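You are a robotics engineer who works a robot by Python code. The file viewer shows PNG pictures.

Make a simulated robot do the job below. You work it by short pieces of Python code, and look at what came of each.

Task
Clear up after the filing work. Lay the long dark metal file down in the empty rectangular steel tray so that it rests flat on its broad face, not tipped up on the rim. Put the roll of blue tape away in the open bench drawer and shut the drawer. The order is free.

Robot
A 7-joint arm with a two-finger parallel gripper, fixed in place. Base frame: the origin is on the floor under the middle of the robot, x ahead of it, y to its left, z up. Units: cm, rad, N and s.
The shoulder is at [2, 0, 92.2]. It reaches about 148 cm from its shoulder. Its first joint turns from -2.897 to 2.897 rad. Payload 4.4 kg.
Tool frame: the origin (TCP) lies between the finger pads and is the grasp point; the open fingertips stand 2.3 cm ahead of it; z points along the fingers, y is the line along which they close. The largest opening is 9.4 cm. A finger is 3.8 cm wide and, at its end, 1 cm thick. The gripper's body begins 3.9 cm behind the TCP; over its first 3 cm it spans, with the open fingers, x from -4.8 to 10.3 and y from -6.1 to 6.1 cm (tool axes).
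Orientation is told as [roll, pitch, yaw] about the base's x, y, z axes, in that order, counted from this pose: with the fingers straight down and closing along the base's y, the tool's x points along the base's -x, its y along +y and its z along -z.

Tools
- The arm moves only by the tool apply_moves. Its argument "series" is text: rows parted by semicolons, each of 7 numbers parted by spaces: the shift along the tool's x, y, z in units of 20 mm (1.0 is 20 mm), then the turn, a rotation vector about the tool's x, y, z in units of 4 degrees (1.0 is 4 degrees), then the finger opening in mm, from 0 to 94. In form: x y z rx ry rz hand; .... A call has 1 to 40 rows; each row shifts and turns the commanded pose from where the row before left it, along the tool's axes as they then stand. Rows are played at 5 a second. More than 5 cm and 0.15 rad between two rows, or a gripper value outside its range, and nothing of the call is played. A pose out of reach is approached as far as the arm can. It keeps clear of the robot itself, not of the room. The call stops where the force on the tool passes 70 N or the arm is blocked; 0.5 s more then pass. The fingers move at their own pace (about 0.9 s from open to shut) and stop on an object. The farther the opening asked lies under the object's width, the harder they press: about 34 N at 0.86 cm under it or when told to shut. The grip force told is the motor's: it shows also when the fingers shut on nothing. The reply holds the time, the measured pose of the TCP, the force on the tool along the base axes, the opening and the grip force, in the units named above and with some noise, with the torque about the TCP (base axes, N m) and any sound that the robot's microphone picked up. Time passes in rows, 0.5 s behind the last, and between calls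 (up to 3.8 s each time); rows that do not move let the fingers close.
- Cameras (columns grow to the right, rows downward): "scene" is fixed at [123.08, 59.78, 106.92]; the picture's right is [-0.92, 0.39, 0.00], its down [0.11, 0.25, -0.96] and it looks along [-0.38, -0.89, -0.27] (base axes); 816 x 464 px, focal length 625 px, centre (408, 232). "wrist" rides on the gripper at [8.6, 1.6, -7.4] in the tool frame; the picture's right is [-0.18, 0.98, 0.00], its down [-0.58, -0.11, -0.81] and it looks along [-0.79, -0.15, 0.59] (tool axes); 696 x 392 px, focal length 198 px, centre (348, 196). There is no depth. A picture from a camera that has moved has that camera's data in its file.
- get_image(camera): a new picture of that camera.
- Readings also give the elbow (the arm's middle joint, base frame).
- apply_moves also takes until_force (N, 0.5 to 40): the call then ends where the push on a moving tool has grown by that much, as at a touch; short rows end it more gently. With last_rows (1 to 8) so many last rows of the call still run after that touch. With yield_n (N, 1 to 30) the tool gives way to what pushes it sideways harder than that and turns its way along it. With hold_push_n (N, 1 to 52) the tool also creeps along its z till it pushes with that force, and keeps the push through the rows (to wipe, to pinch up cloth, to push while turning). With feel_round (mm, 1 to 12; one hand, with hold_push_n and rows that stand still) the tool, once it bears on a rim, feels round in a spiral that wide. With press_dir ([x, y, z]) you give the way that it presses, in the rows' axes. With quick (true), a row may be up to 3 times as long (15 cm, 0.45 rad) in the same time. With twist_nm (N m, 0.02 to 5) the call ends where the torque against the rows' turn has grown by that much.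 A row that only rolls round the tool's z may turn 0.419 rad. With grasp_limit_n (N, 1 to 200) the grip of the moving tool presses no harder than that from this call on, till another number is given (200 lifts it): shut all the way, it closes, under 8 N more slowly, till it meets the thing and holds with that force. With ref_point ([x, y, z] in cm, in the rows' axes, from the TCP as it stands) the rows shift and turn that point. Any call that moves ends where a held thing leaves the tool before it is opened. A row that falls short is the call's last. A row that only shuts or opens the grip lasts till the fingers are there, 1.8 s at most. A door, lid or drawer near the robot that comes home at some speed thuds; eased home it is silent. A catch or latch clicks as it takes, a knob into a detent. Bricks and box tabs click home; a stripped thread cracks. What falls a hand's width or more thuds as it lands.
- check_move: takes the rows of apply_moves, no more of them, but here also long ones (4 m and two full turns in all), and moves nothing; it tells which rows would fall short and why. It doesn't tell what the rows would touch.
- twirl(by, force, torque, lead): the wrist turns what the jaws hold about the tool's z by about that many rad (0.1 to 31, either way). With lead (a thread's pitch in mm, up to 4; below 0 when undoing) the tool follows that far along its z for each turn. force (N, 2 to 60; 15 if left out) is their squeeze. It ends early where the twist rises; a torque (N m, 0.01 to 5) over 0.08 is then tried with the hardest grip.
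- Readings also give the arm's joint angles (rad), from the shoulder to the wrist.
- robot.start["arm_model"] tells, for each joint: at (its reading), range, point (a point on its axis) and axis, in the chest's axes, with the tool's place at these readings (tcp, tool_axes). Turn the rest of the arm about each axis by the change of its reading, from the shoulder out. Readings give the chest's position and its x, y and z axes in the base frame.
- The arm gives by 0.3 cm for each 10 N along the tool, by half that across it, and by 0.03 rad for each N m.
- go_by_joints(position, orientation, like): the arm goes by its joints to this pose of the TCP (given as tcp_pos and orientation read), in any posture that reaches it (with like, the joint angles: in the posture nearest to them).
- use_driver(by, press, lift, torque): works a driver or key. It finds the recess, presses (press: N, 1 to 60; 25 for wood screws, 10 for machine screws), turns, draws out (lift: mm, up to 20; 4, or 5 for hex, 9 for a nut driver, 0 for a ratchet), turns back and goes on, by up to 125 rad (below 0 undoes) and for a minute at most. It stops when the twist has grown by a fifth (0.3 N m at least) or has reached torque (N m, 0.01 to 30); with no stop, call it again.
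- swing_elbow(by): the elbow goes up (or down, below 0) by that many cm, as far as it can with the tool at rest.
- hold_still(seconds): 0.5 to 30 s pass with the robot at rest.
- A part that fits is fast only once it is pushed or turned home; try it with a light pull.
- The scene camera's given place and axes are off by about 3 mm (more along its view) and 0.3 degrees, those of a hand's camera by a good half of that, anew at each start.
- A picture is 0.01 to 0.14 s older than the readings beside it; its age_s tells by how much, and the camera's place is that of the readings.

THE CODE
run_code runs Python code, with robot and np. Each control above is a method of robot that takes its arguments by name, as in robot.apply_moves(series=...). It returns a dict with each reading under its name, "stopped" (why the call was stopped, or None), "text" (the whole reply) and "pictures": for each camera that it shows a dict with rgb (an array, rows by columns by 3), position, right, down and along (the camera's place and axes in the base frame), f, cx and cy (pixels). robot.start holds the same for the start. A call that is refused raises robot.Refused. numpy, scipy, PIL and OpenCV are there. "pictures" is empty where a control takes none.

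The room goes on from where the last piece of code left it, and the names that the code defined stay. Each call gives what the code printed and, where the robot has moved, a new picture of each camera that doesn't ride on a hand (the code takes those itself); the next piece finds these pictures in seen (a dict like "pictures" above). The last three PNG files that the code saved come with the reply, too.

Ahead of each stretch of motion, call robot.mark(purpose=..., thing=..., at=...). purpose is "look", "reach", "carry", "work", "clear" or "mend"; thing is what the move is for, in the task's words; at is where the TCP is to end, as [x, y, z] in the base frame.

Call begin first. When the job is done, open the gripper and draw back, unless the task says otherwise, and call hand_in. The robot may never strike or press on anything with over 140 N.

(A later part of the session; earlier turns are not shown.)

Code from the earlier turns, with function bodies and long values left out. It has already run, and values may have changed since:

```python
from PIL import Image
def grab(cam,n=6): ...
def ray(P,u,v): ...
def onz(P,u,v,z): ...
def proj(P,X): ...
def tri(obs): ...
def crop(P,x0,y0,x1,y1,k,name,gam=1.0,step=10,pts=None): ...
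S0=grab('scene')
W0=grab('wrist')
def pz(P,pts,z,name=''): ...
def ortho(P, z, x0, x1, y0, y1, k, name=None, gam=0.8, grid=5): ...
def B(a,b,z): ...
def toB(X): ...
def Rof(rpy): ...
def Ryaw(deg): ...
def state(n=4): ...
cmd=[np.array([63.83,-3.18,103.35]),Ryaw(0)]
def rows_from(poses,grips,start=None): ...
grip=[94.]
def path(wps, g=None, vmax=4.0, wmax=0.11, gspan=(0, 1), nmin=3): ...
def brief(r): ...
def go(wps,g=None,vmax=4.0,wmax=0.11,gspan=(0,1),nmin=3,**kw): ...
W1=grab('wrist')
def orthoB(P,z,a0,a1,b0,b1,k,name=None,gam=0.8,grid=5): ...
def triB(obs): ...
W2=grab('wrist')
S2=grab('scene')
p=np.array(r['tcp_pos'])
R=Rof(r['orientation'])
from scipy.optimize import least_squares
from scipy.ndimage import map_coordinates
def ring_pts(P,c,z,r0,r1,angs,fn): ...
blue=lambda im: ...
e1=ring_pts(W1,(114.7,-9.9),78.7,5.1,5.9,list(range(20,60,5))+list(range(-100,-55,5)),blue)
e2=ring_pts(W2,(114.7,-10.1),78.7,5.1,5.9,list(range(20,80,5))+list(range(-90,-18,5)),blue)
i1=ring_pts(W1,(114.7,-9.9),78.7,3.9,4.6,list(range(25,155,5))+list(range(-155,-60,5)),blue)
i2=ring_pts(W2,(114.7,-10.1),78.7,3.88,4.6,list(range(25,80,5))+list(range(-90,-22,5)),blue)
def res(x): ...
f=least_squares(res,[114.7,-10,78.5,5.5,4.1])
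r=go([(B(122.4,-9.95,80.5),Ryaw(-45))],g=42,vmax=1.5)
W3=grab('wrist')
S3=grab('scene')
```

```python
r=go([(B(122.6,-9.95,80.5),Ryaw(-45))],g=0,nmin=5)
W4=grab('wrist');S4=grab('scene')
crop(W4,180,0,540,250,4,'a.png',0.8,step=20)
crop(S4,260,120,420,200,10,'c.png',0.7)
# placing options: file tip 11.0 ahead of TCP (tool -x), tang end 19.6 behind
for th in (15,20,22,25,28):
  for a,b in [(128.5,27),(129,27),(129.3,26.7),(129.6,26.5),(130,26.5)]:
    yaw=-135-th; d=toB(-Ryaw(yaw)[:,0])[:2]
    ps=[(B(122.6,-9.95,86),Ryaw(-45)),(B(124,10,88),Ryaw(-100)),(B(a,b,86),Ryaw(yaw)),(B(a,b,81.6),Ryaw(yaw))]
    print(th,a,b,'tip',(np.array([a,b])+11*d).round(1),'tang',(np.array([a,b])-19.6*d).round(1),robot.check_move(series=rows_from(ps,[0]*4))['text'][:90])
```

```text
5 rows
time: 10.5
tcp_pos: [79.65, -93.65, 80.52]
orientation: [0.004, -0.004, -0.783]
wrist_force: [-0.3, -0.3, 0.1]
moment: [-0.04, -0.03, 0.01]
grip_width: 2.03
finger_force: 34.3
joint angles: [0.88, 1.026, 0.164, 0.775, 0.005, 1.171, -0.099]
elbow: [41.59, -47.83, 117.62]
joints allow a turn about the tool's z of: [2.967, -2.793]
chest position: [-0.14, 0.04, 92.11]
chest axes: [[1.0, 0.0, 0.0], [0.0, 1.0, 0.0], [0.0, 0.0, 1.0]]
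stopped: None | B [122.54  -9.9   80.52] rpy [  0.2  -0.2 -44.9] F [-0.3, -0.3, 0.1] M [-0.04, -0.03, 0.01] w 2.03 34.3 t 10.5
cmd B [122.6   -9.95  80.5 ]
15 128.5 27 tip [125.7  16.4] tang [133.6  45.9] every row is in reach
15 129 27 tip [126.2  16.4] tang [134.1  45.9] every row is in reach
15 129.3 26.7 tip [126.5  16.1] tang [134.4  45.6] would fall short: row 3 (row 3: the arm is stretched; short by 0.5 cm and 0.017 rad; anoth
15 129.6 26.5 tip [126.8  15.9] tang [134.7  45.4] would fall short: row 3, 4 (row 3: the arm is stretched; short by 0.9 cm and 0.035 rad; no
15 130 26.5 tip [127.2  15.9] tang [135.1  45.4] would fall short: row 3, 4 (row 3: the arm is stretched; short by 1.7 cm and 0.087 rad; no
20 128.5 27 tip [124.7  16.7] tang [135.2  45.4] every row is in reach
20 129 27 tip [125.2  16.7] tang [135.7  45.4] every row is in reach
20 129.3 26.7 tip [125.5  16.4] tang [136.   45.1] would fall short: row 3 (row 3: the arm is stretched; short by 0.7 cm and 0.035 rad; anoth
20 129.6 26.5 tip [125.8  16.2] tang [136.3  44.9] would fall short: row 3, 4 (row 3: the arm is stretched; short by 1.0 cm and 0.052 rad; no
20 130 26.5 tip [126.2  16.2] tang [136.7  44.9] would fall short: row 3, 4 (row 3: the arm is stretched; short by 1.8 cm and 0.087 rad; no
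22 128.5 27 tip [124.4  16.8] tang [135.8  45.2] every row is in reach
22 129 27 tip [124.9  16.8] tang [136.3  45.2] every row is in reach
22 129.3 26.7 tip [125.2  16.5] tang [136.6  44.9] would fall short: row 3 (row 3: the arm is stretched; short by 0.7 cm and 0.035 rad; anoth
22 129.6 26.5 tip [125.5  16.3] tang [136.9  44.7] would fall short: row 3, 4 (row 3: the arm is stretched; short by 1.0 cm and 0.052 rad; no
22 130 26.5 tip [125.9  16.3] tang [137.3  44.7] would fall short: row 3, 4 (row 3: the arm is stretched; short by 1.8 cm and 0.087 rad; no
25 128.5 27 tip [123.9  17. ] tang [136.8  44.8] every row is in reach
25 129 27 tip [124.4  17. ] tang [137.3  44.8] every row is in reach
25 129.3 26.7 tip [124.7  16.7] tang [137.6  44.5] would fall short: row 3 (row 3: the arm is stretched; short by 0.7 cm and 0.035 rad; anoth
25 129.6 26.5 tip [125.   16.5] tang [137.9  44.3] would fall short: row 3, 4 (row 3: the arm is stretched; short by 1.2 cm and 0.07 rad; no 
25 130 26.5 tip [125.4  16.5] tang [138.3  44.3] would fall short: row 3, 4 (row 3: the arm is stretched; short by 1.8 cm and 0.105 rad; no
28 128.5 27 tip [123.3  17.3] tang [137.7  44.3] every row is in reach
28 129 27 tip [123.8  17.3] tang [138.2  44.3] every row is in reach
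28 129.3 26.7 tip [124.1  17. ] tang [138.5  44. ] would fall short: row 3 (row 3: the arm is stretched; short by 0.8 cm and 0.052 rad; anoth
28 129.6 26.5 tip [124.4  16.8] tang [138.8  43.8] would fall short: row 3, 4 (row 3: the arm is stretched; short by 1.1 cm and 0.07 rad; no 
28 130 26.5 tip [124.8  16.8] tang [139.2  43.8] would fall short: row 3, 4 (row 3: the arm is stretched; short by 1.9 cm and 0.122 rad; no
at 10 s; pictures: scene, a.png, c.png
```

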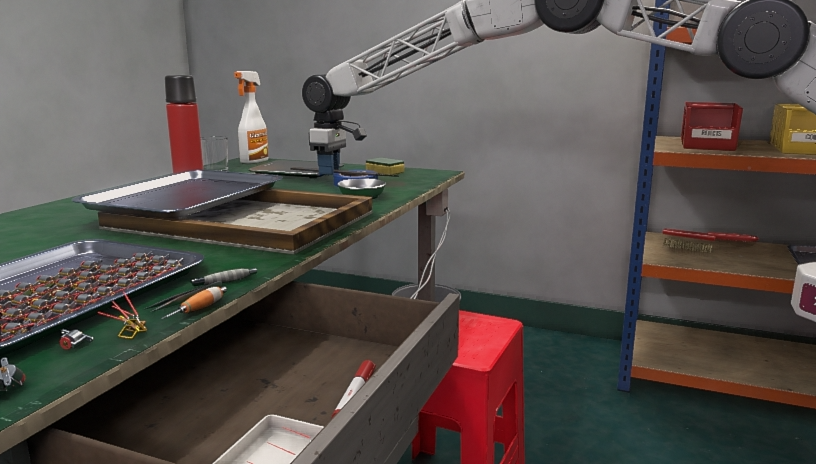

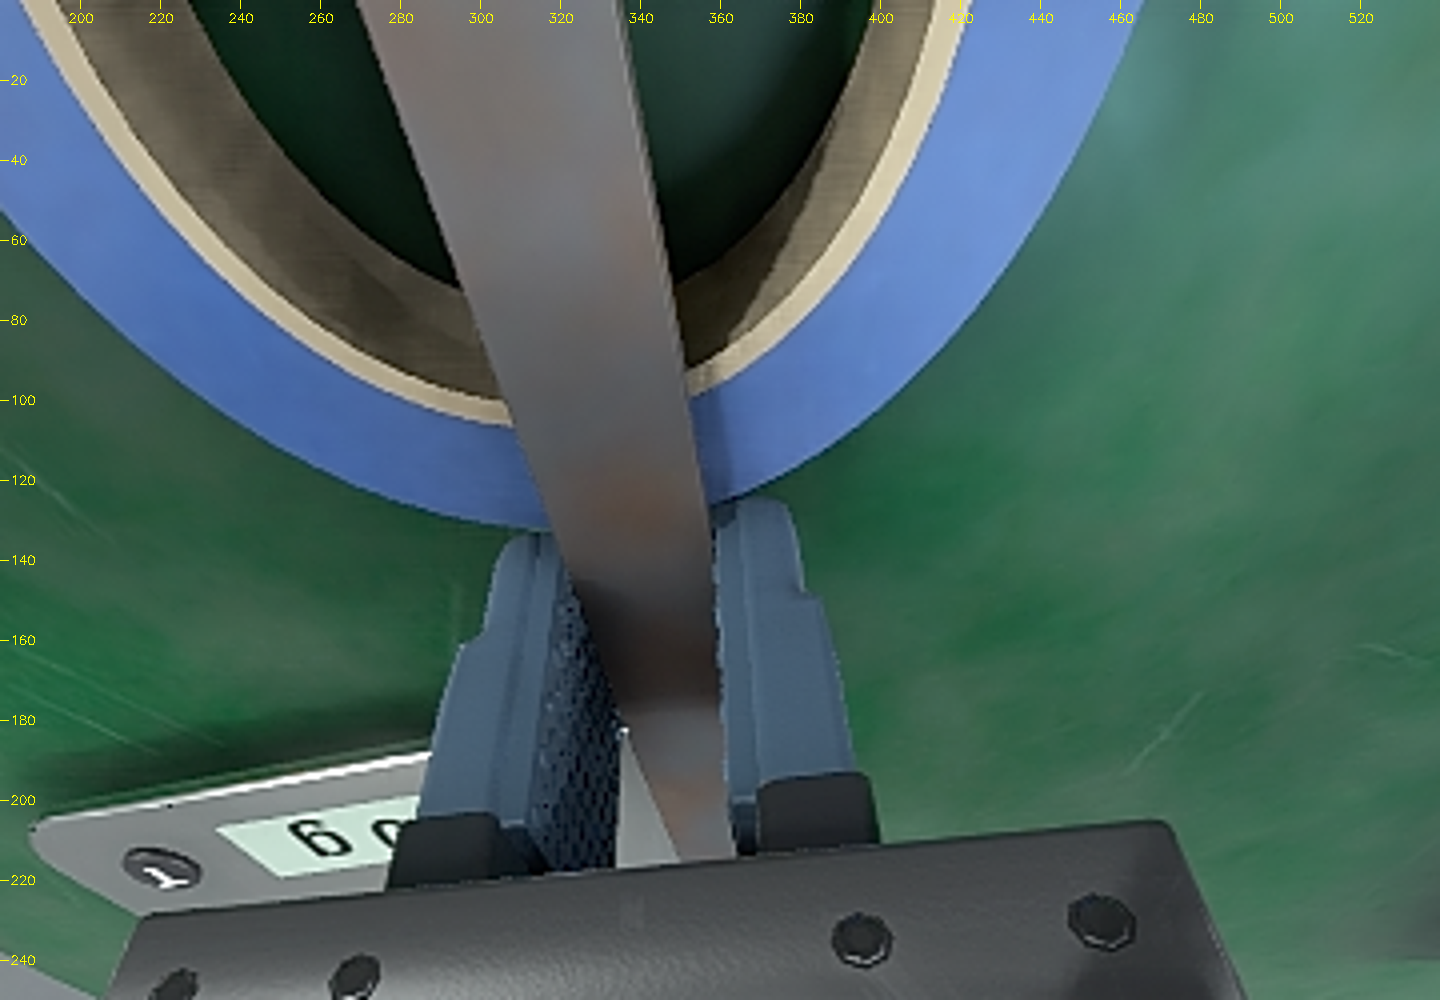

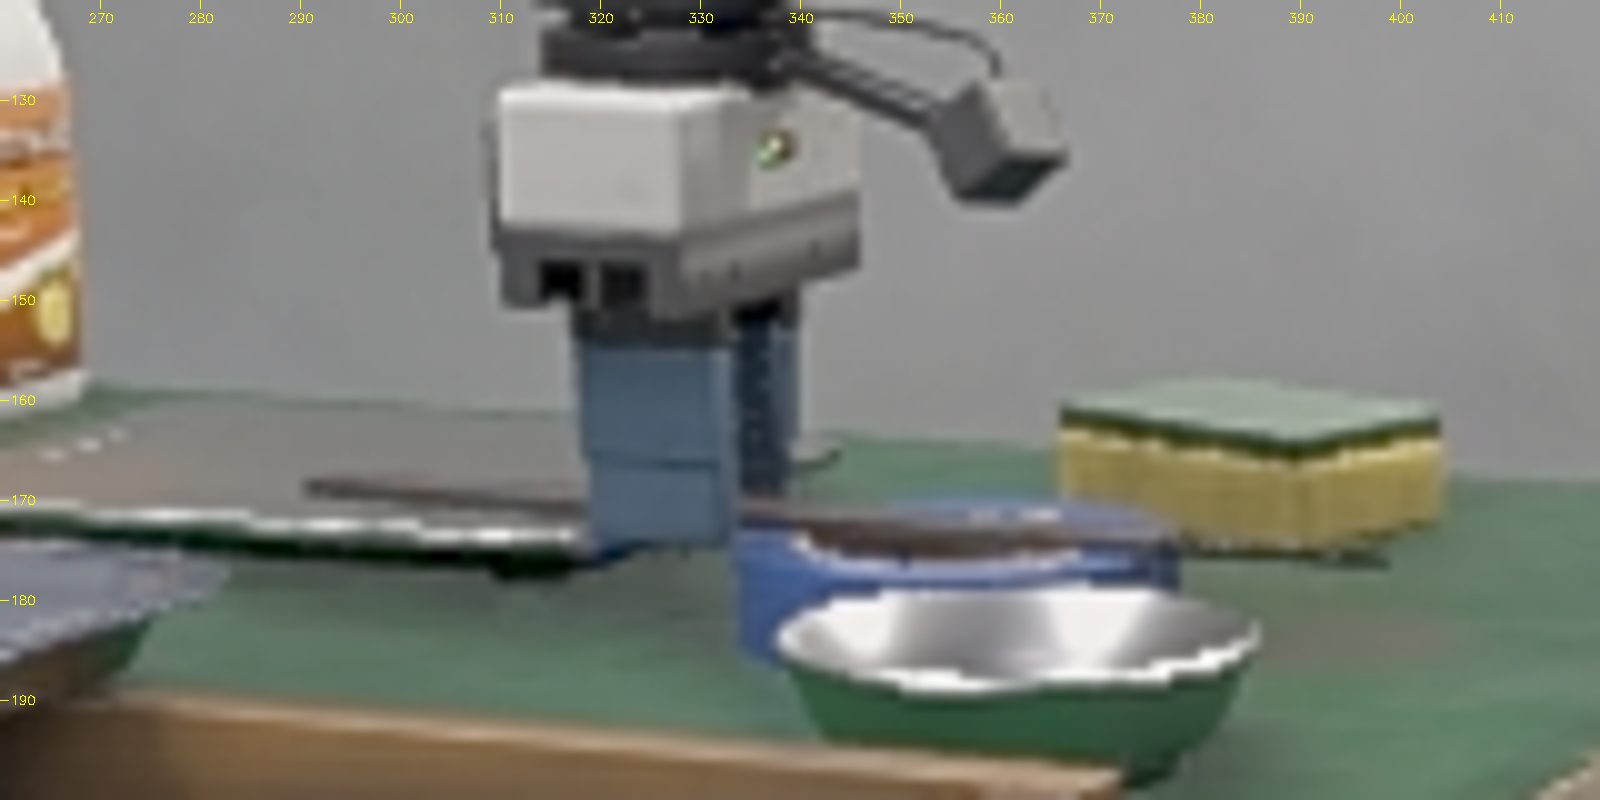

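```python
robot.mark(purpose='carry',thing='long dark metal file',at=B(128.7,26.4,81.7).round(1).tolist())
r=go([(B(122.6,-9.95,83),Ryaw(-45)),(B(122.8,-7.5,86.5),Ryaw(-51))],vmax=1.8)
W5=grab('wrist');S5=grab('scene')
crop(W5,180,0,540,250,4,'a.png',0.8,step=20)
crop(S5,260,110,420,200,10,'c.png',0.7,pts=[cmd[0]+cmd[1]@[x,0,1.8] for x in (-11.1,-5,5,13.7,19.5)])
```

```text
6 rows
time: 12.1
tcp_pos: [81.47, -92.12, 86.59]
orientation: [0.0, -0.004, -0.887]
wrist_force: [-0.5, -0.3, -1.4]
moment: [-0.06, -0.03, 0.04]
grip_width: 2.03
finger_force: 33.8
joint angles: [0.859, 0.995, 0.143, 0.771, 0.0, 1.227, 0.028]
elbow: [42.01, -46.12, 120.34]
joints allow a turn about the tool's z of: [2.967, -2.967]
chest position: [-0.14, 0.04, 92.11]
chest axes: [[1.0, 0.0001, 0.0], [-0.0001, 1.0, 0.0], [0.0, 0.0, 1.0]]
stopped: None | B [122.75  -7.53  86.59] rpy [  0.   -0.2 -50.8] F [-0.5, -0.3, -1.4] M [-0.06, -0.03, 0.04] w 2.03 33.8 t 12.1
cmd B [122.8  -7.5  86.5]
at 12 s; pictures: scene, a.png, c.png
```

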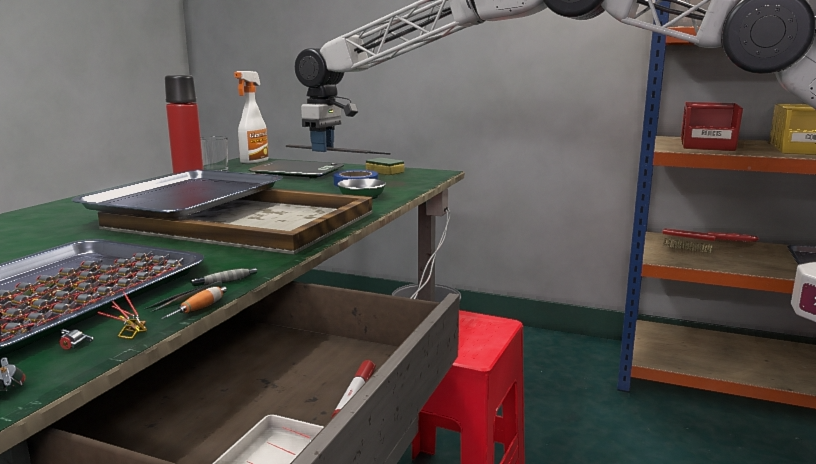

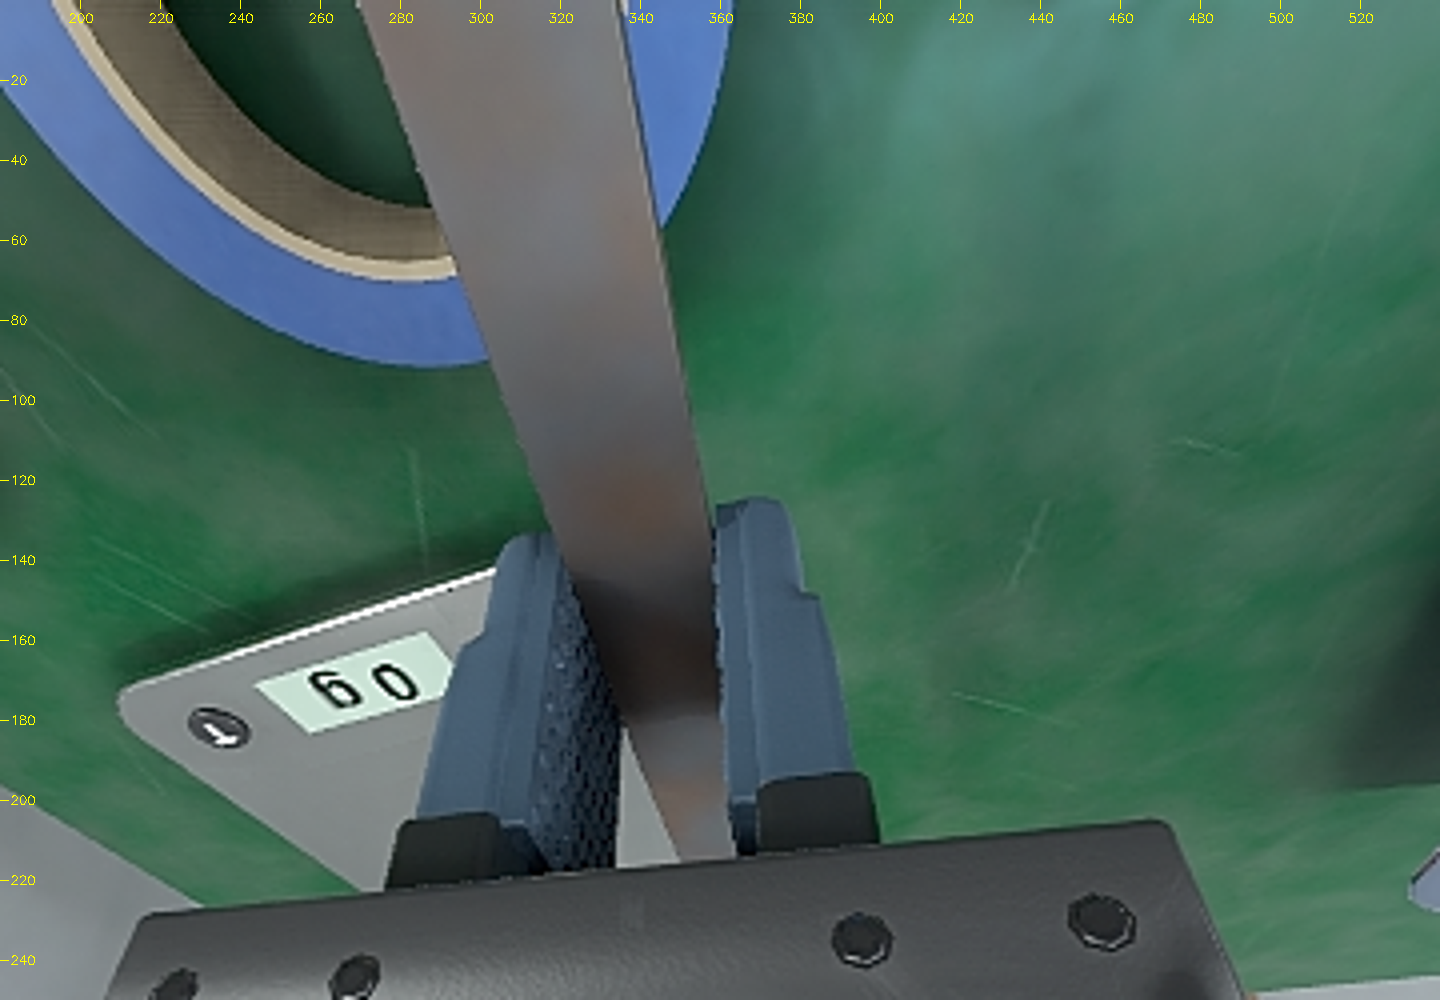

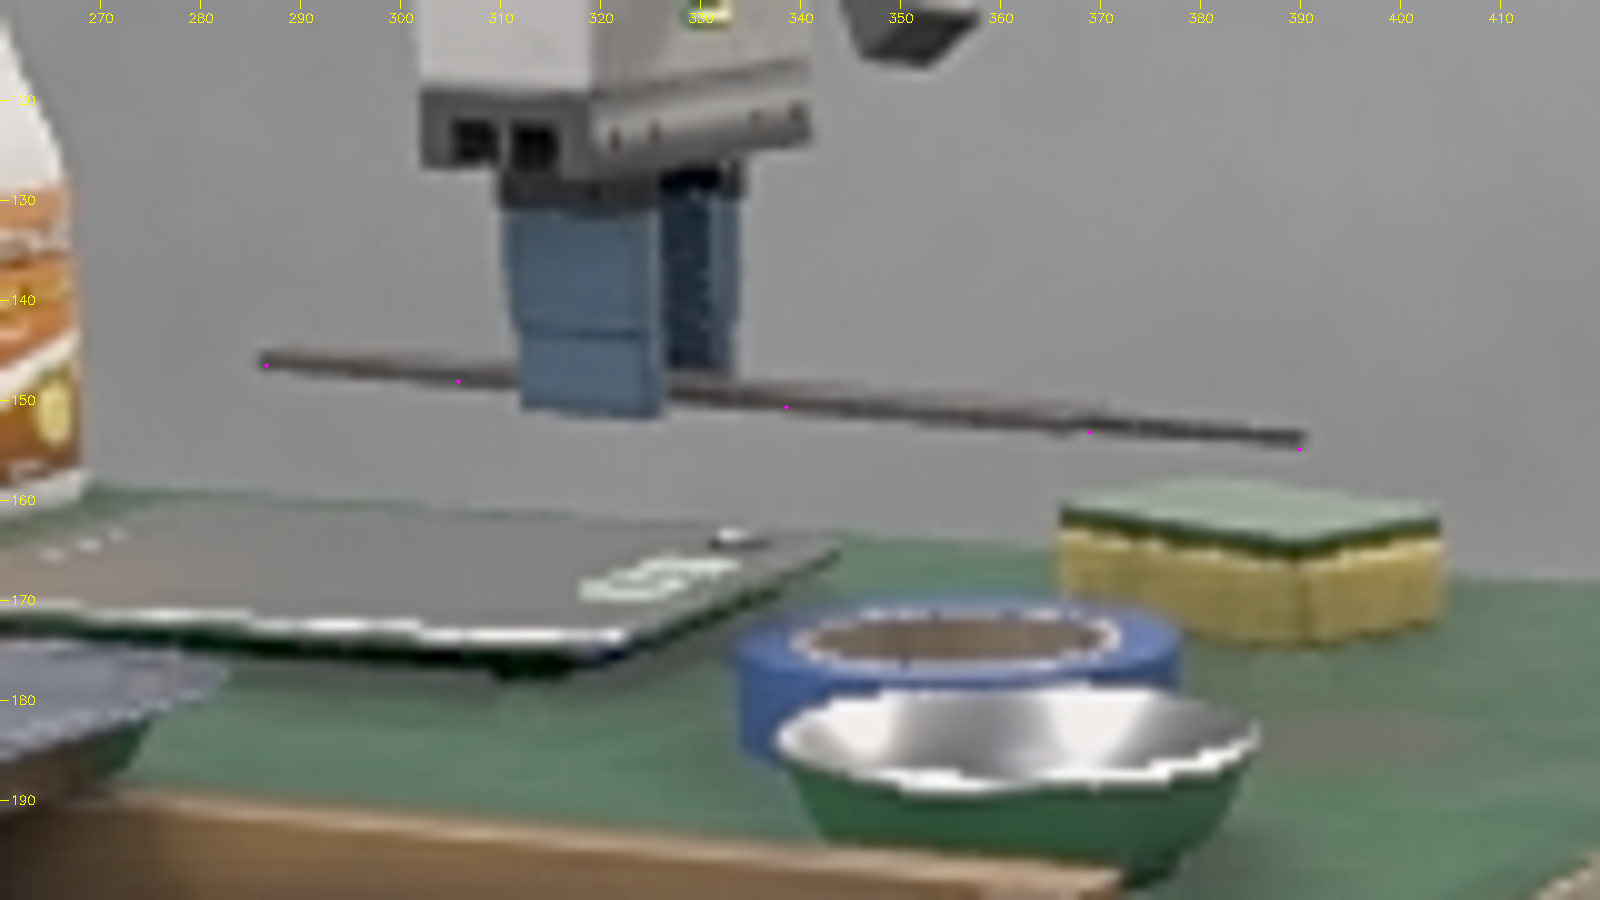

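```python
YP=-156
r=go([(B(126.5,17,87),Ryaw(-128)),(B(128.7,26.4,84.8),Ryaw(YP))],vmax=3,wmax=0.12)
W6=grab('wrist');S6=grab('scene')
Image.fromarray(W6['rgb']).resize((1392,784),Image.LANCZOS).save('w.png')
orthoB(W6,79.4,112,152,4,40,26,'b.png',grid=2)
crop(S6,60,120,300,240,7,'c.png',0.7,pts=[cmd[0]+cmd[1]@[x,0,z] for x in (-11.1,-5,5,13.7,19.5) for z in (1.7,5.4)])
```

```text
18 rows
time: 16.1
tcp_pos: [109.82, -72.3, 84.79]
orientation: [-0.001, -0.002, -2.722]
wrist_force: [0.0, -0.7, -1.9]
moment: [-0.06, 0.08, -0.02]
grip_width: 2.03
finger_force: 33.9
joint angles: [0.592, 1.384, -0.061, 0.319, 0.0, 1.501, 2.129]
elbow: [57.69, -37.4, 102.05]
joints allow a turn about the tool's z of: [0.873, -5.061]
chest position: [-0.14, 0.04, 92.11]
chest axes: [[1.0, 0.0001, 0.0], [-0.0001, 1.0, 0.0], [0.0, 0.0, 1.0]]
stopped: None | B [128.78  26.53  84.79] rpy [-1.00e-01 -1.00e-01 -1.56e+02] F [0.0, -0.7, -1.9] M [-0.06, 0.08, -0.02] w 2.03 33.9 t 16.1
cmd B [128.7  26.4  84.8]
at 16 s; pictures: scene, w.png, b.png, c.png
```

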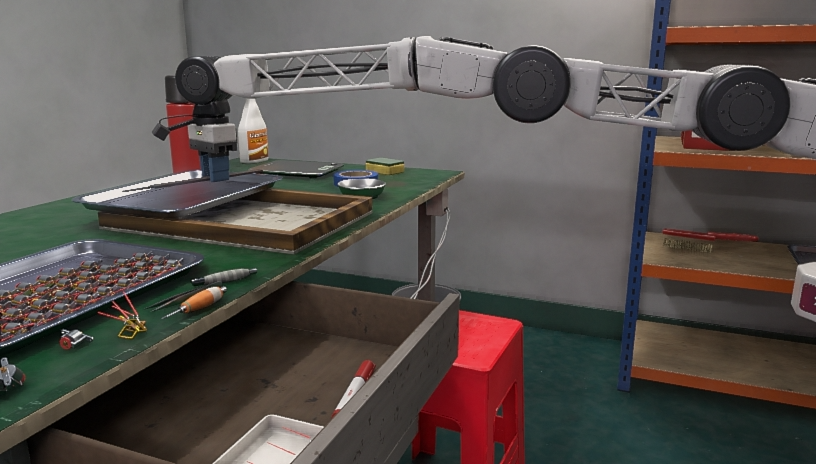

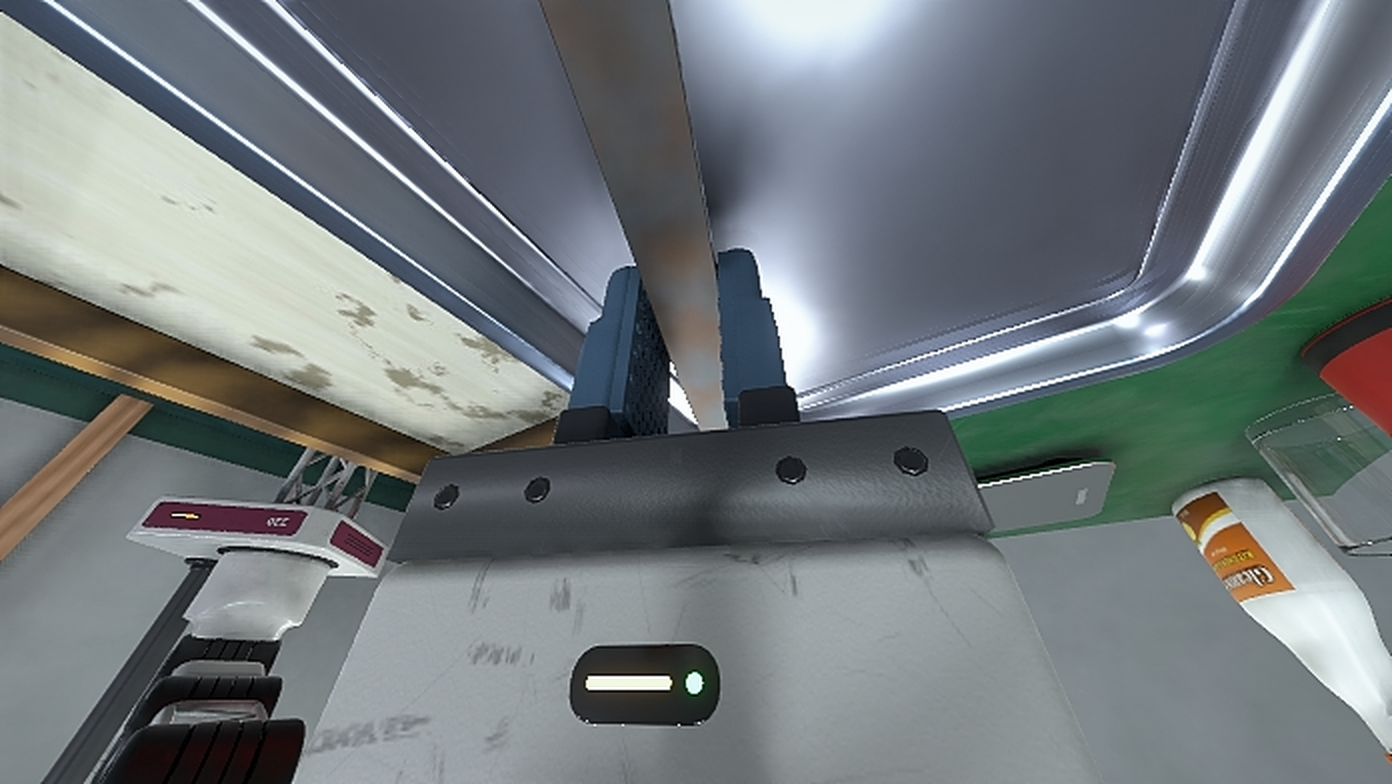

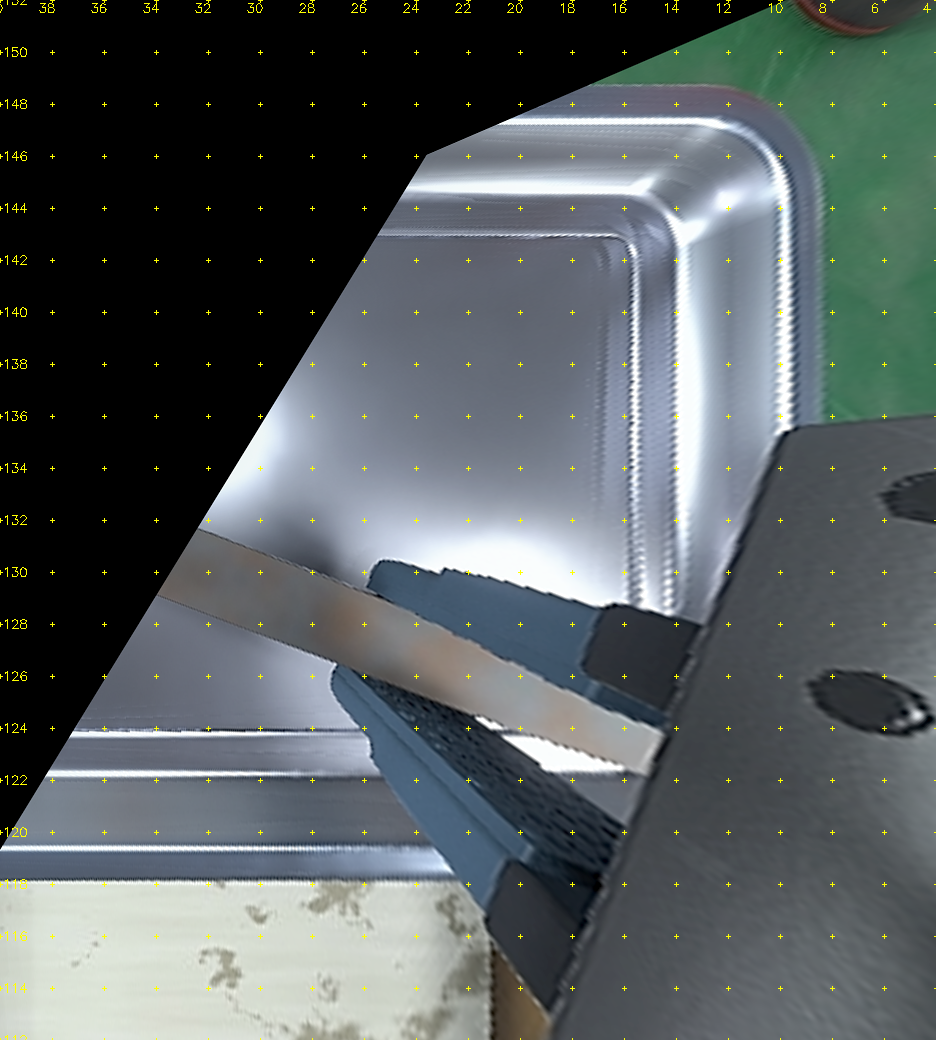

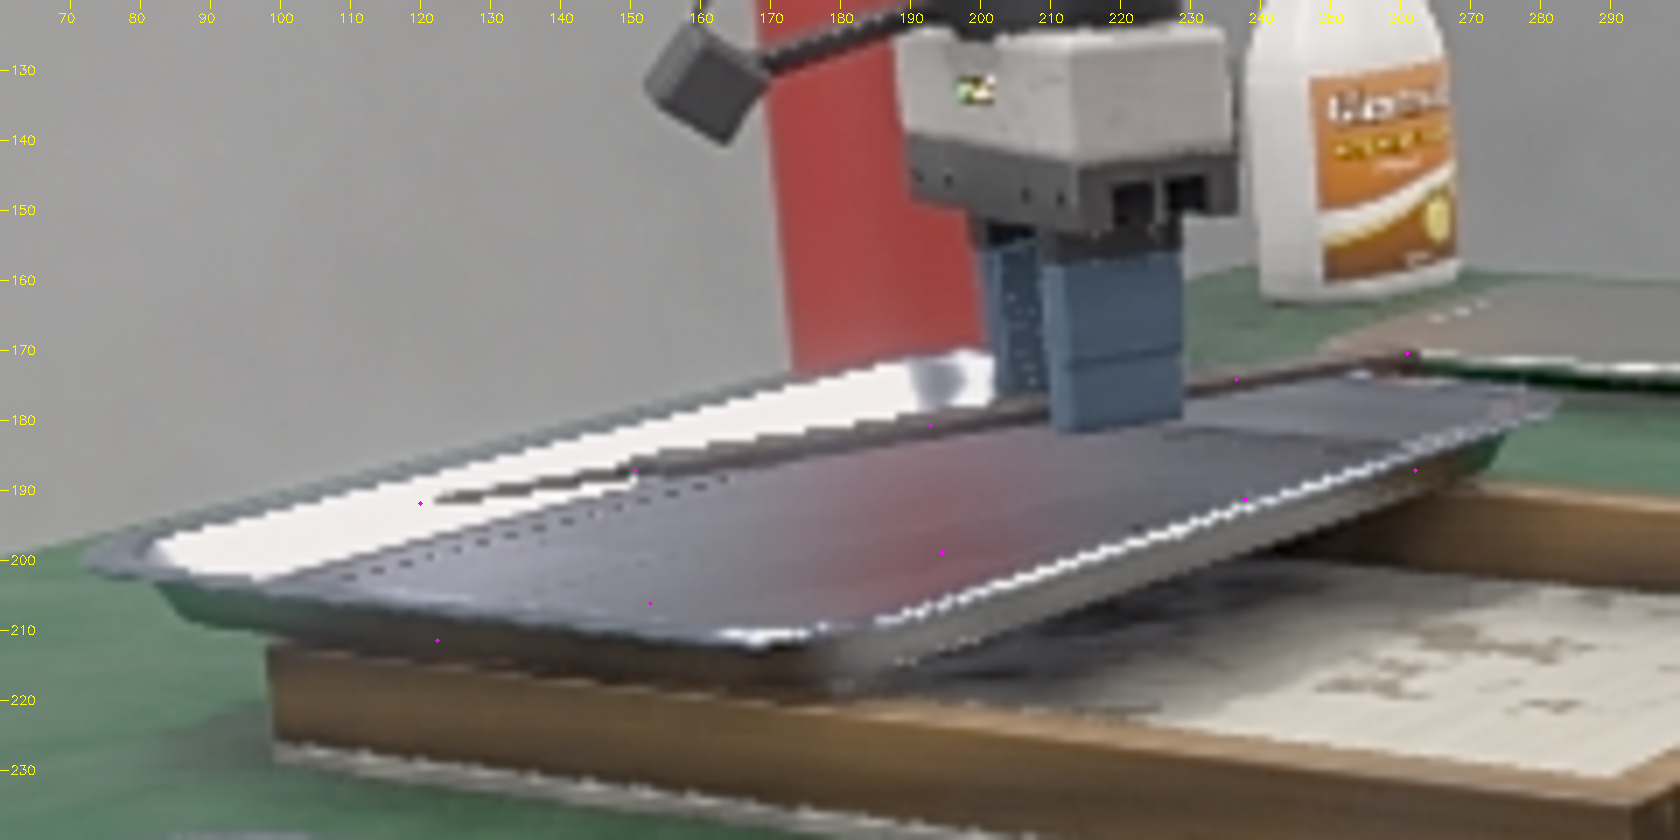

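```python
zs=[84.5,84.0,83.5,83.0,82.6,82.3,82.1,81.95,81.8,81.7,81.6,81.5,81.4,81.3]
ps=[(B(128.7,26.35,z),Ryaw(YP)) for z in zs]
r=robot.apply_moves(series=rows_from(ps,[0]*len(ps)),until_force=3)
print(r['text']);brief(r)
if r['stopped']: cmd[0]=np.array(r['tcp_pos'],float); cmd[1]=Rof(r['orientation'])
else: cmd[0],cmd[1]=ps[-1]
W7=grab('wrist');S7=grab('scene')
Image.fromarray(W7['rgb']).resize((1392,784),Image.LANCZOS).save('w.png')
crop(S7,60,120,300,240,7,'c.png',0.7)
```

```text
time: 18.7
tcp_pos: [109.7, -72.35, 82.07]
orientation: [-0.002, -0.002, -2.722]
wrist_force: [-1.3, 0.3, -1.7]
moment: [0.0, 0.03, 0.01]
grip_width: 2.03
finger_force: 33.7
joint angles: [0.592, 1.375, -0.037, 0.346, 0.0, 1.459, 2.129]
elbow: [57.78, -37.61, 101.95]
joints allow a turn about the tool's z of: [0.873, -5.061]
chest position: [-0.14, 0.04, 92.11]
chest axes: [[1.0, 0.0, 0.0], [0.0, 1.0, 0.0], [0.0, 0.0, 1.0]]
stopped in row 10: the force on the tool changed by as much as was asked; the commanded pose now lies on the row's line, as far along as the tool got
stopped: stopped in row 10: the force on the tool changed by as much as was asked; the commanded pose now lies on the row's line, as far along as the tool got | B [128.73  26.41  82.07] rpy [-1.00e-01 -1.00e-01 -1.56e+02] F [-1.3, 0.3, -1.7] M [0.0, 0.03, 0.01] w 2.03 33.7 t 18.7
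at 19 s; pictures: scene, w.png, c.png
```

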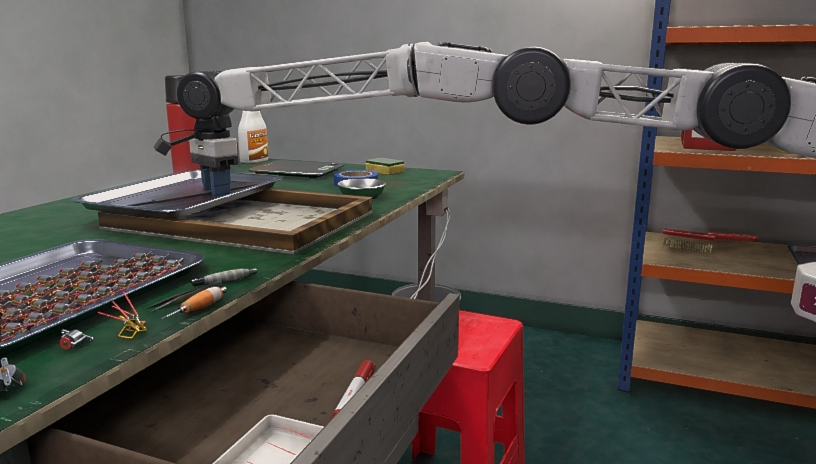

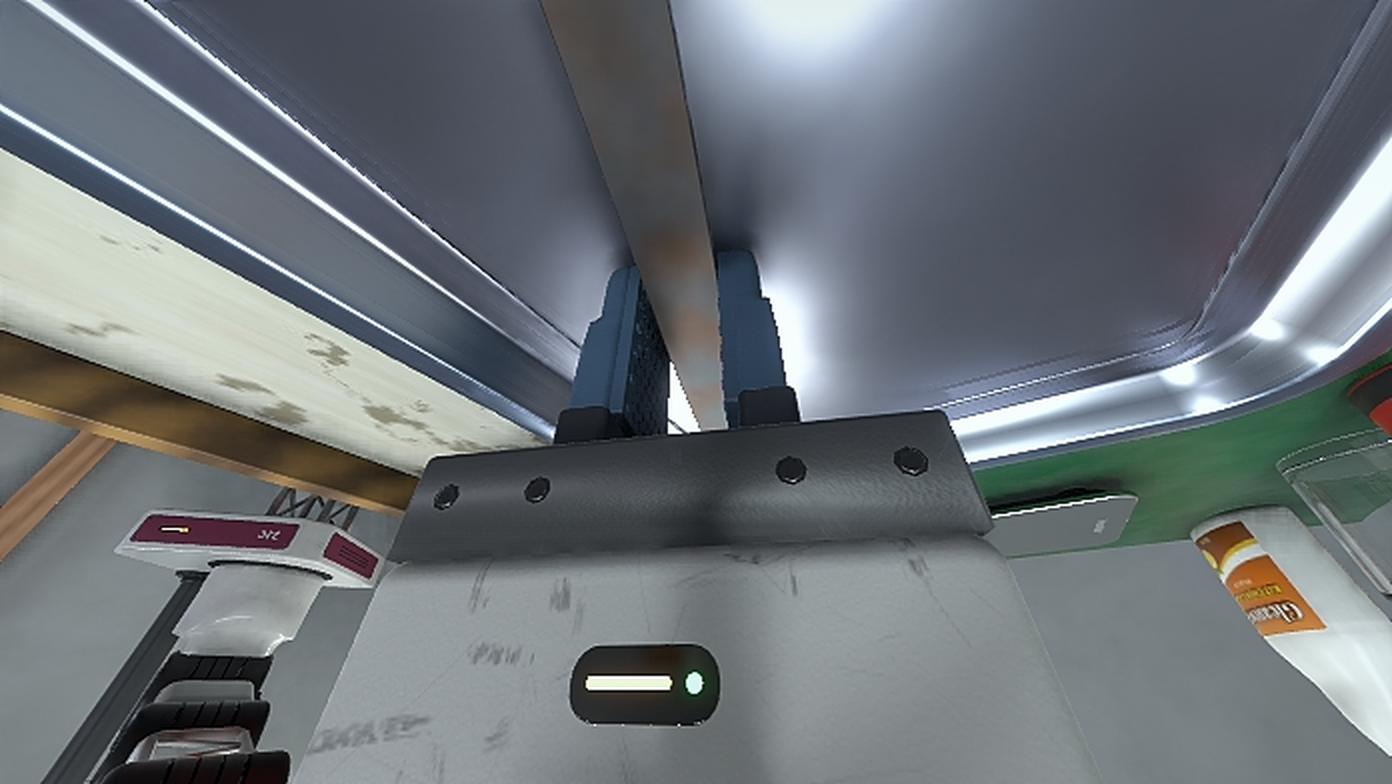

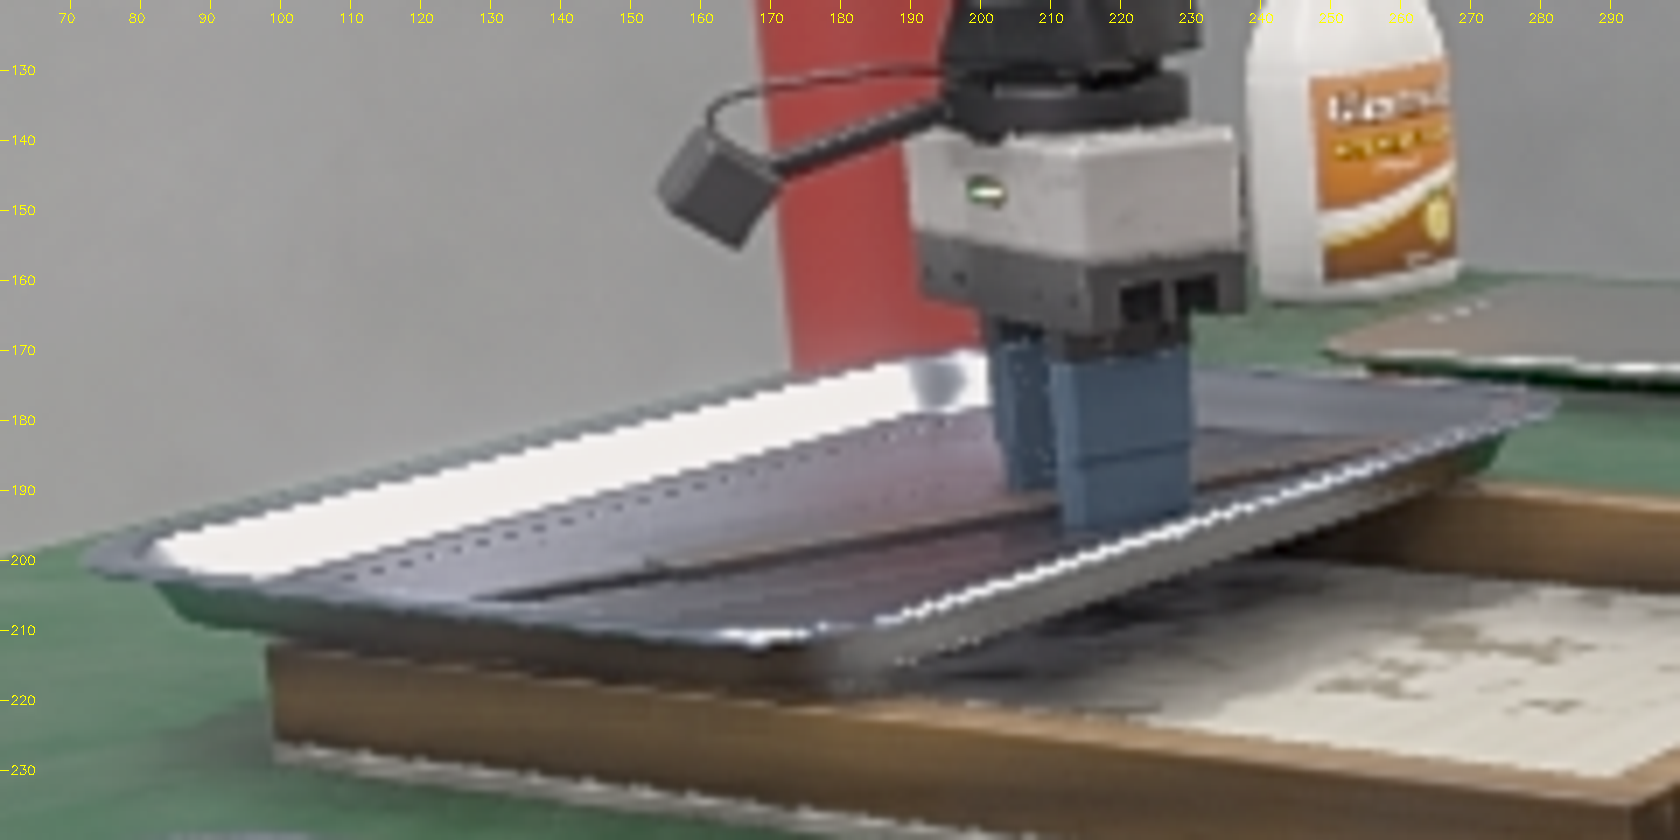

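```python
robot.mark(purpose='clear',thing='long dark metal file',at=B(127,24,88.5).round(1).tolist())
def setgrip(g,n=1,**kw):
    r=robot.apply_moves(series='; '.join(['0 0 0 0 0 0 %.1f'%g]*n),**kw); grip[0]=g; print(r['text']); brief(r); return r
r=setgrip(42)
r=go([(B(128.7,26.35,84.6),Ryaw(YP)),(B(127,24,88.5),Ryaw(-154))],vmax=2)
W8=grab('wrist');S8=grab('scene')
Image.fromarray(W8['rgb']).resize((1392,784),Image.LANCZOS).save('w.png')
orthoB(W8,79.8,112,152,4,40,26,'b.png',grid=2)
crop(S8,60,140,300,240,7,'c.png',0.7)
```

```text
time: 19.9
tcp_pos: [109.7, -72.35, 82.09]
orientation: [-0.002, -0.002, -2.722]
wrist_force: [0.6, 0.0, 0.1]
mean force: [0.18, -0.09, -0.62]
moment: [0.03, 0.02, 0.01]
grip_width: 4.25
finger_force: 0.1
joint angles: [0.592, 1.375, -0.037, 0.346, -0.002, 1.459, 2.129]
elbow: [57.78, -37.61, 101.95]
joints allow a turn about the tool's z of: [0.873, -5.061]
chest position: [-0.14, 0.04, 92.11]
chest axes: [[1.0, 0.0, 0.0], [0.0, 1.0, 0.0], [0.0, 0.0, 1.0]]
stopped: None | B [128.73  26.41  82.09] rpy [-1.00e-01 -1.00e-01 -1.56e+02] F [0.6, 0.0, 0.1] M [0.03, 0.02, 0.01] w 4.25 0.1 t 19.9
6 rows
time: 21.6
tcp_pos: [106.59, -72.81, 88.31]
orientation: [0.002, 0.001, -2.689]
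wrist_force: [-0.5, 0.4, 0.1]
moment: [0.01, 0.01, 0.0]
grip_width: 4.25
finger_force: 0.0
joint angles: [0.607, 1.208, 0.021, 0.497, 0.0, 1.414, 2.08]
elbow: [55.2, -37.38, 110.91]
joints allow a turn about the tool's z of: [0.873, -5.061]
chest position: [-0.14, 0.04, 92.11]
chest axes: [[1.0, 0.0, 0.0], [0.0, 1.0, 0.0], [0.0, 0.0, 1.0]]
stopped: None | B [126.85  23.89  88.31] rpy [ 1.000e-01  1.000e-01 -1.541e+02] F [-0.5, 0.4, 0.1] M [0.01, 0.01, 0.0] w 4.25 0.0 t 21.6
cmd B [127.   24.   88.5]
at 22 s; pictures: scene, w.png, b.png, c.png
```

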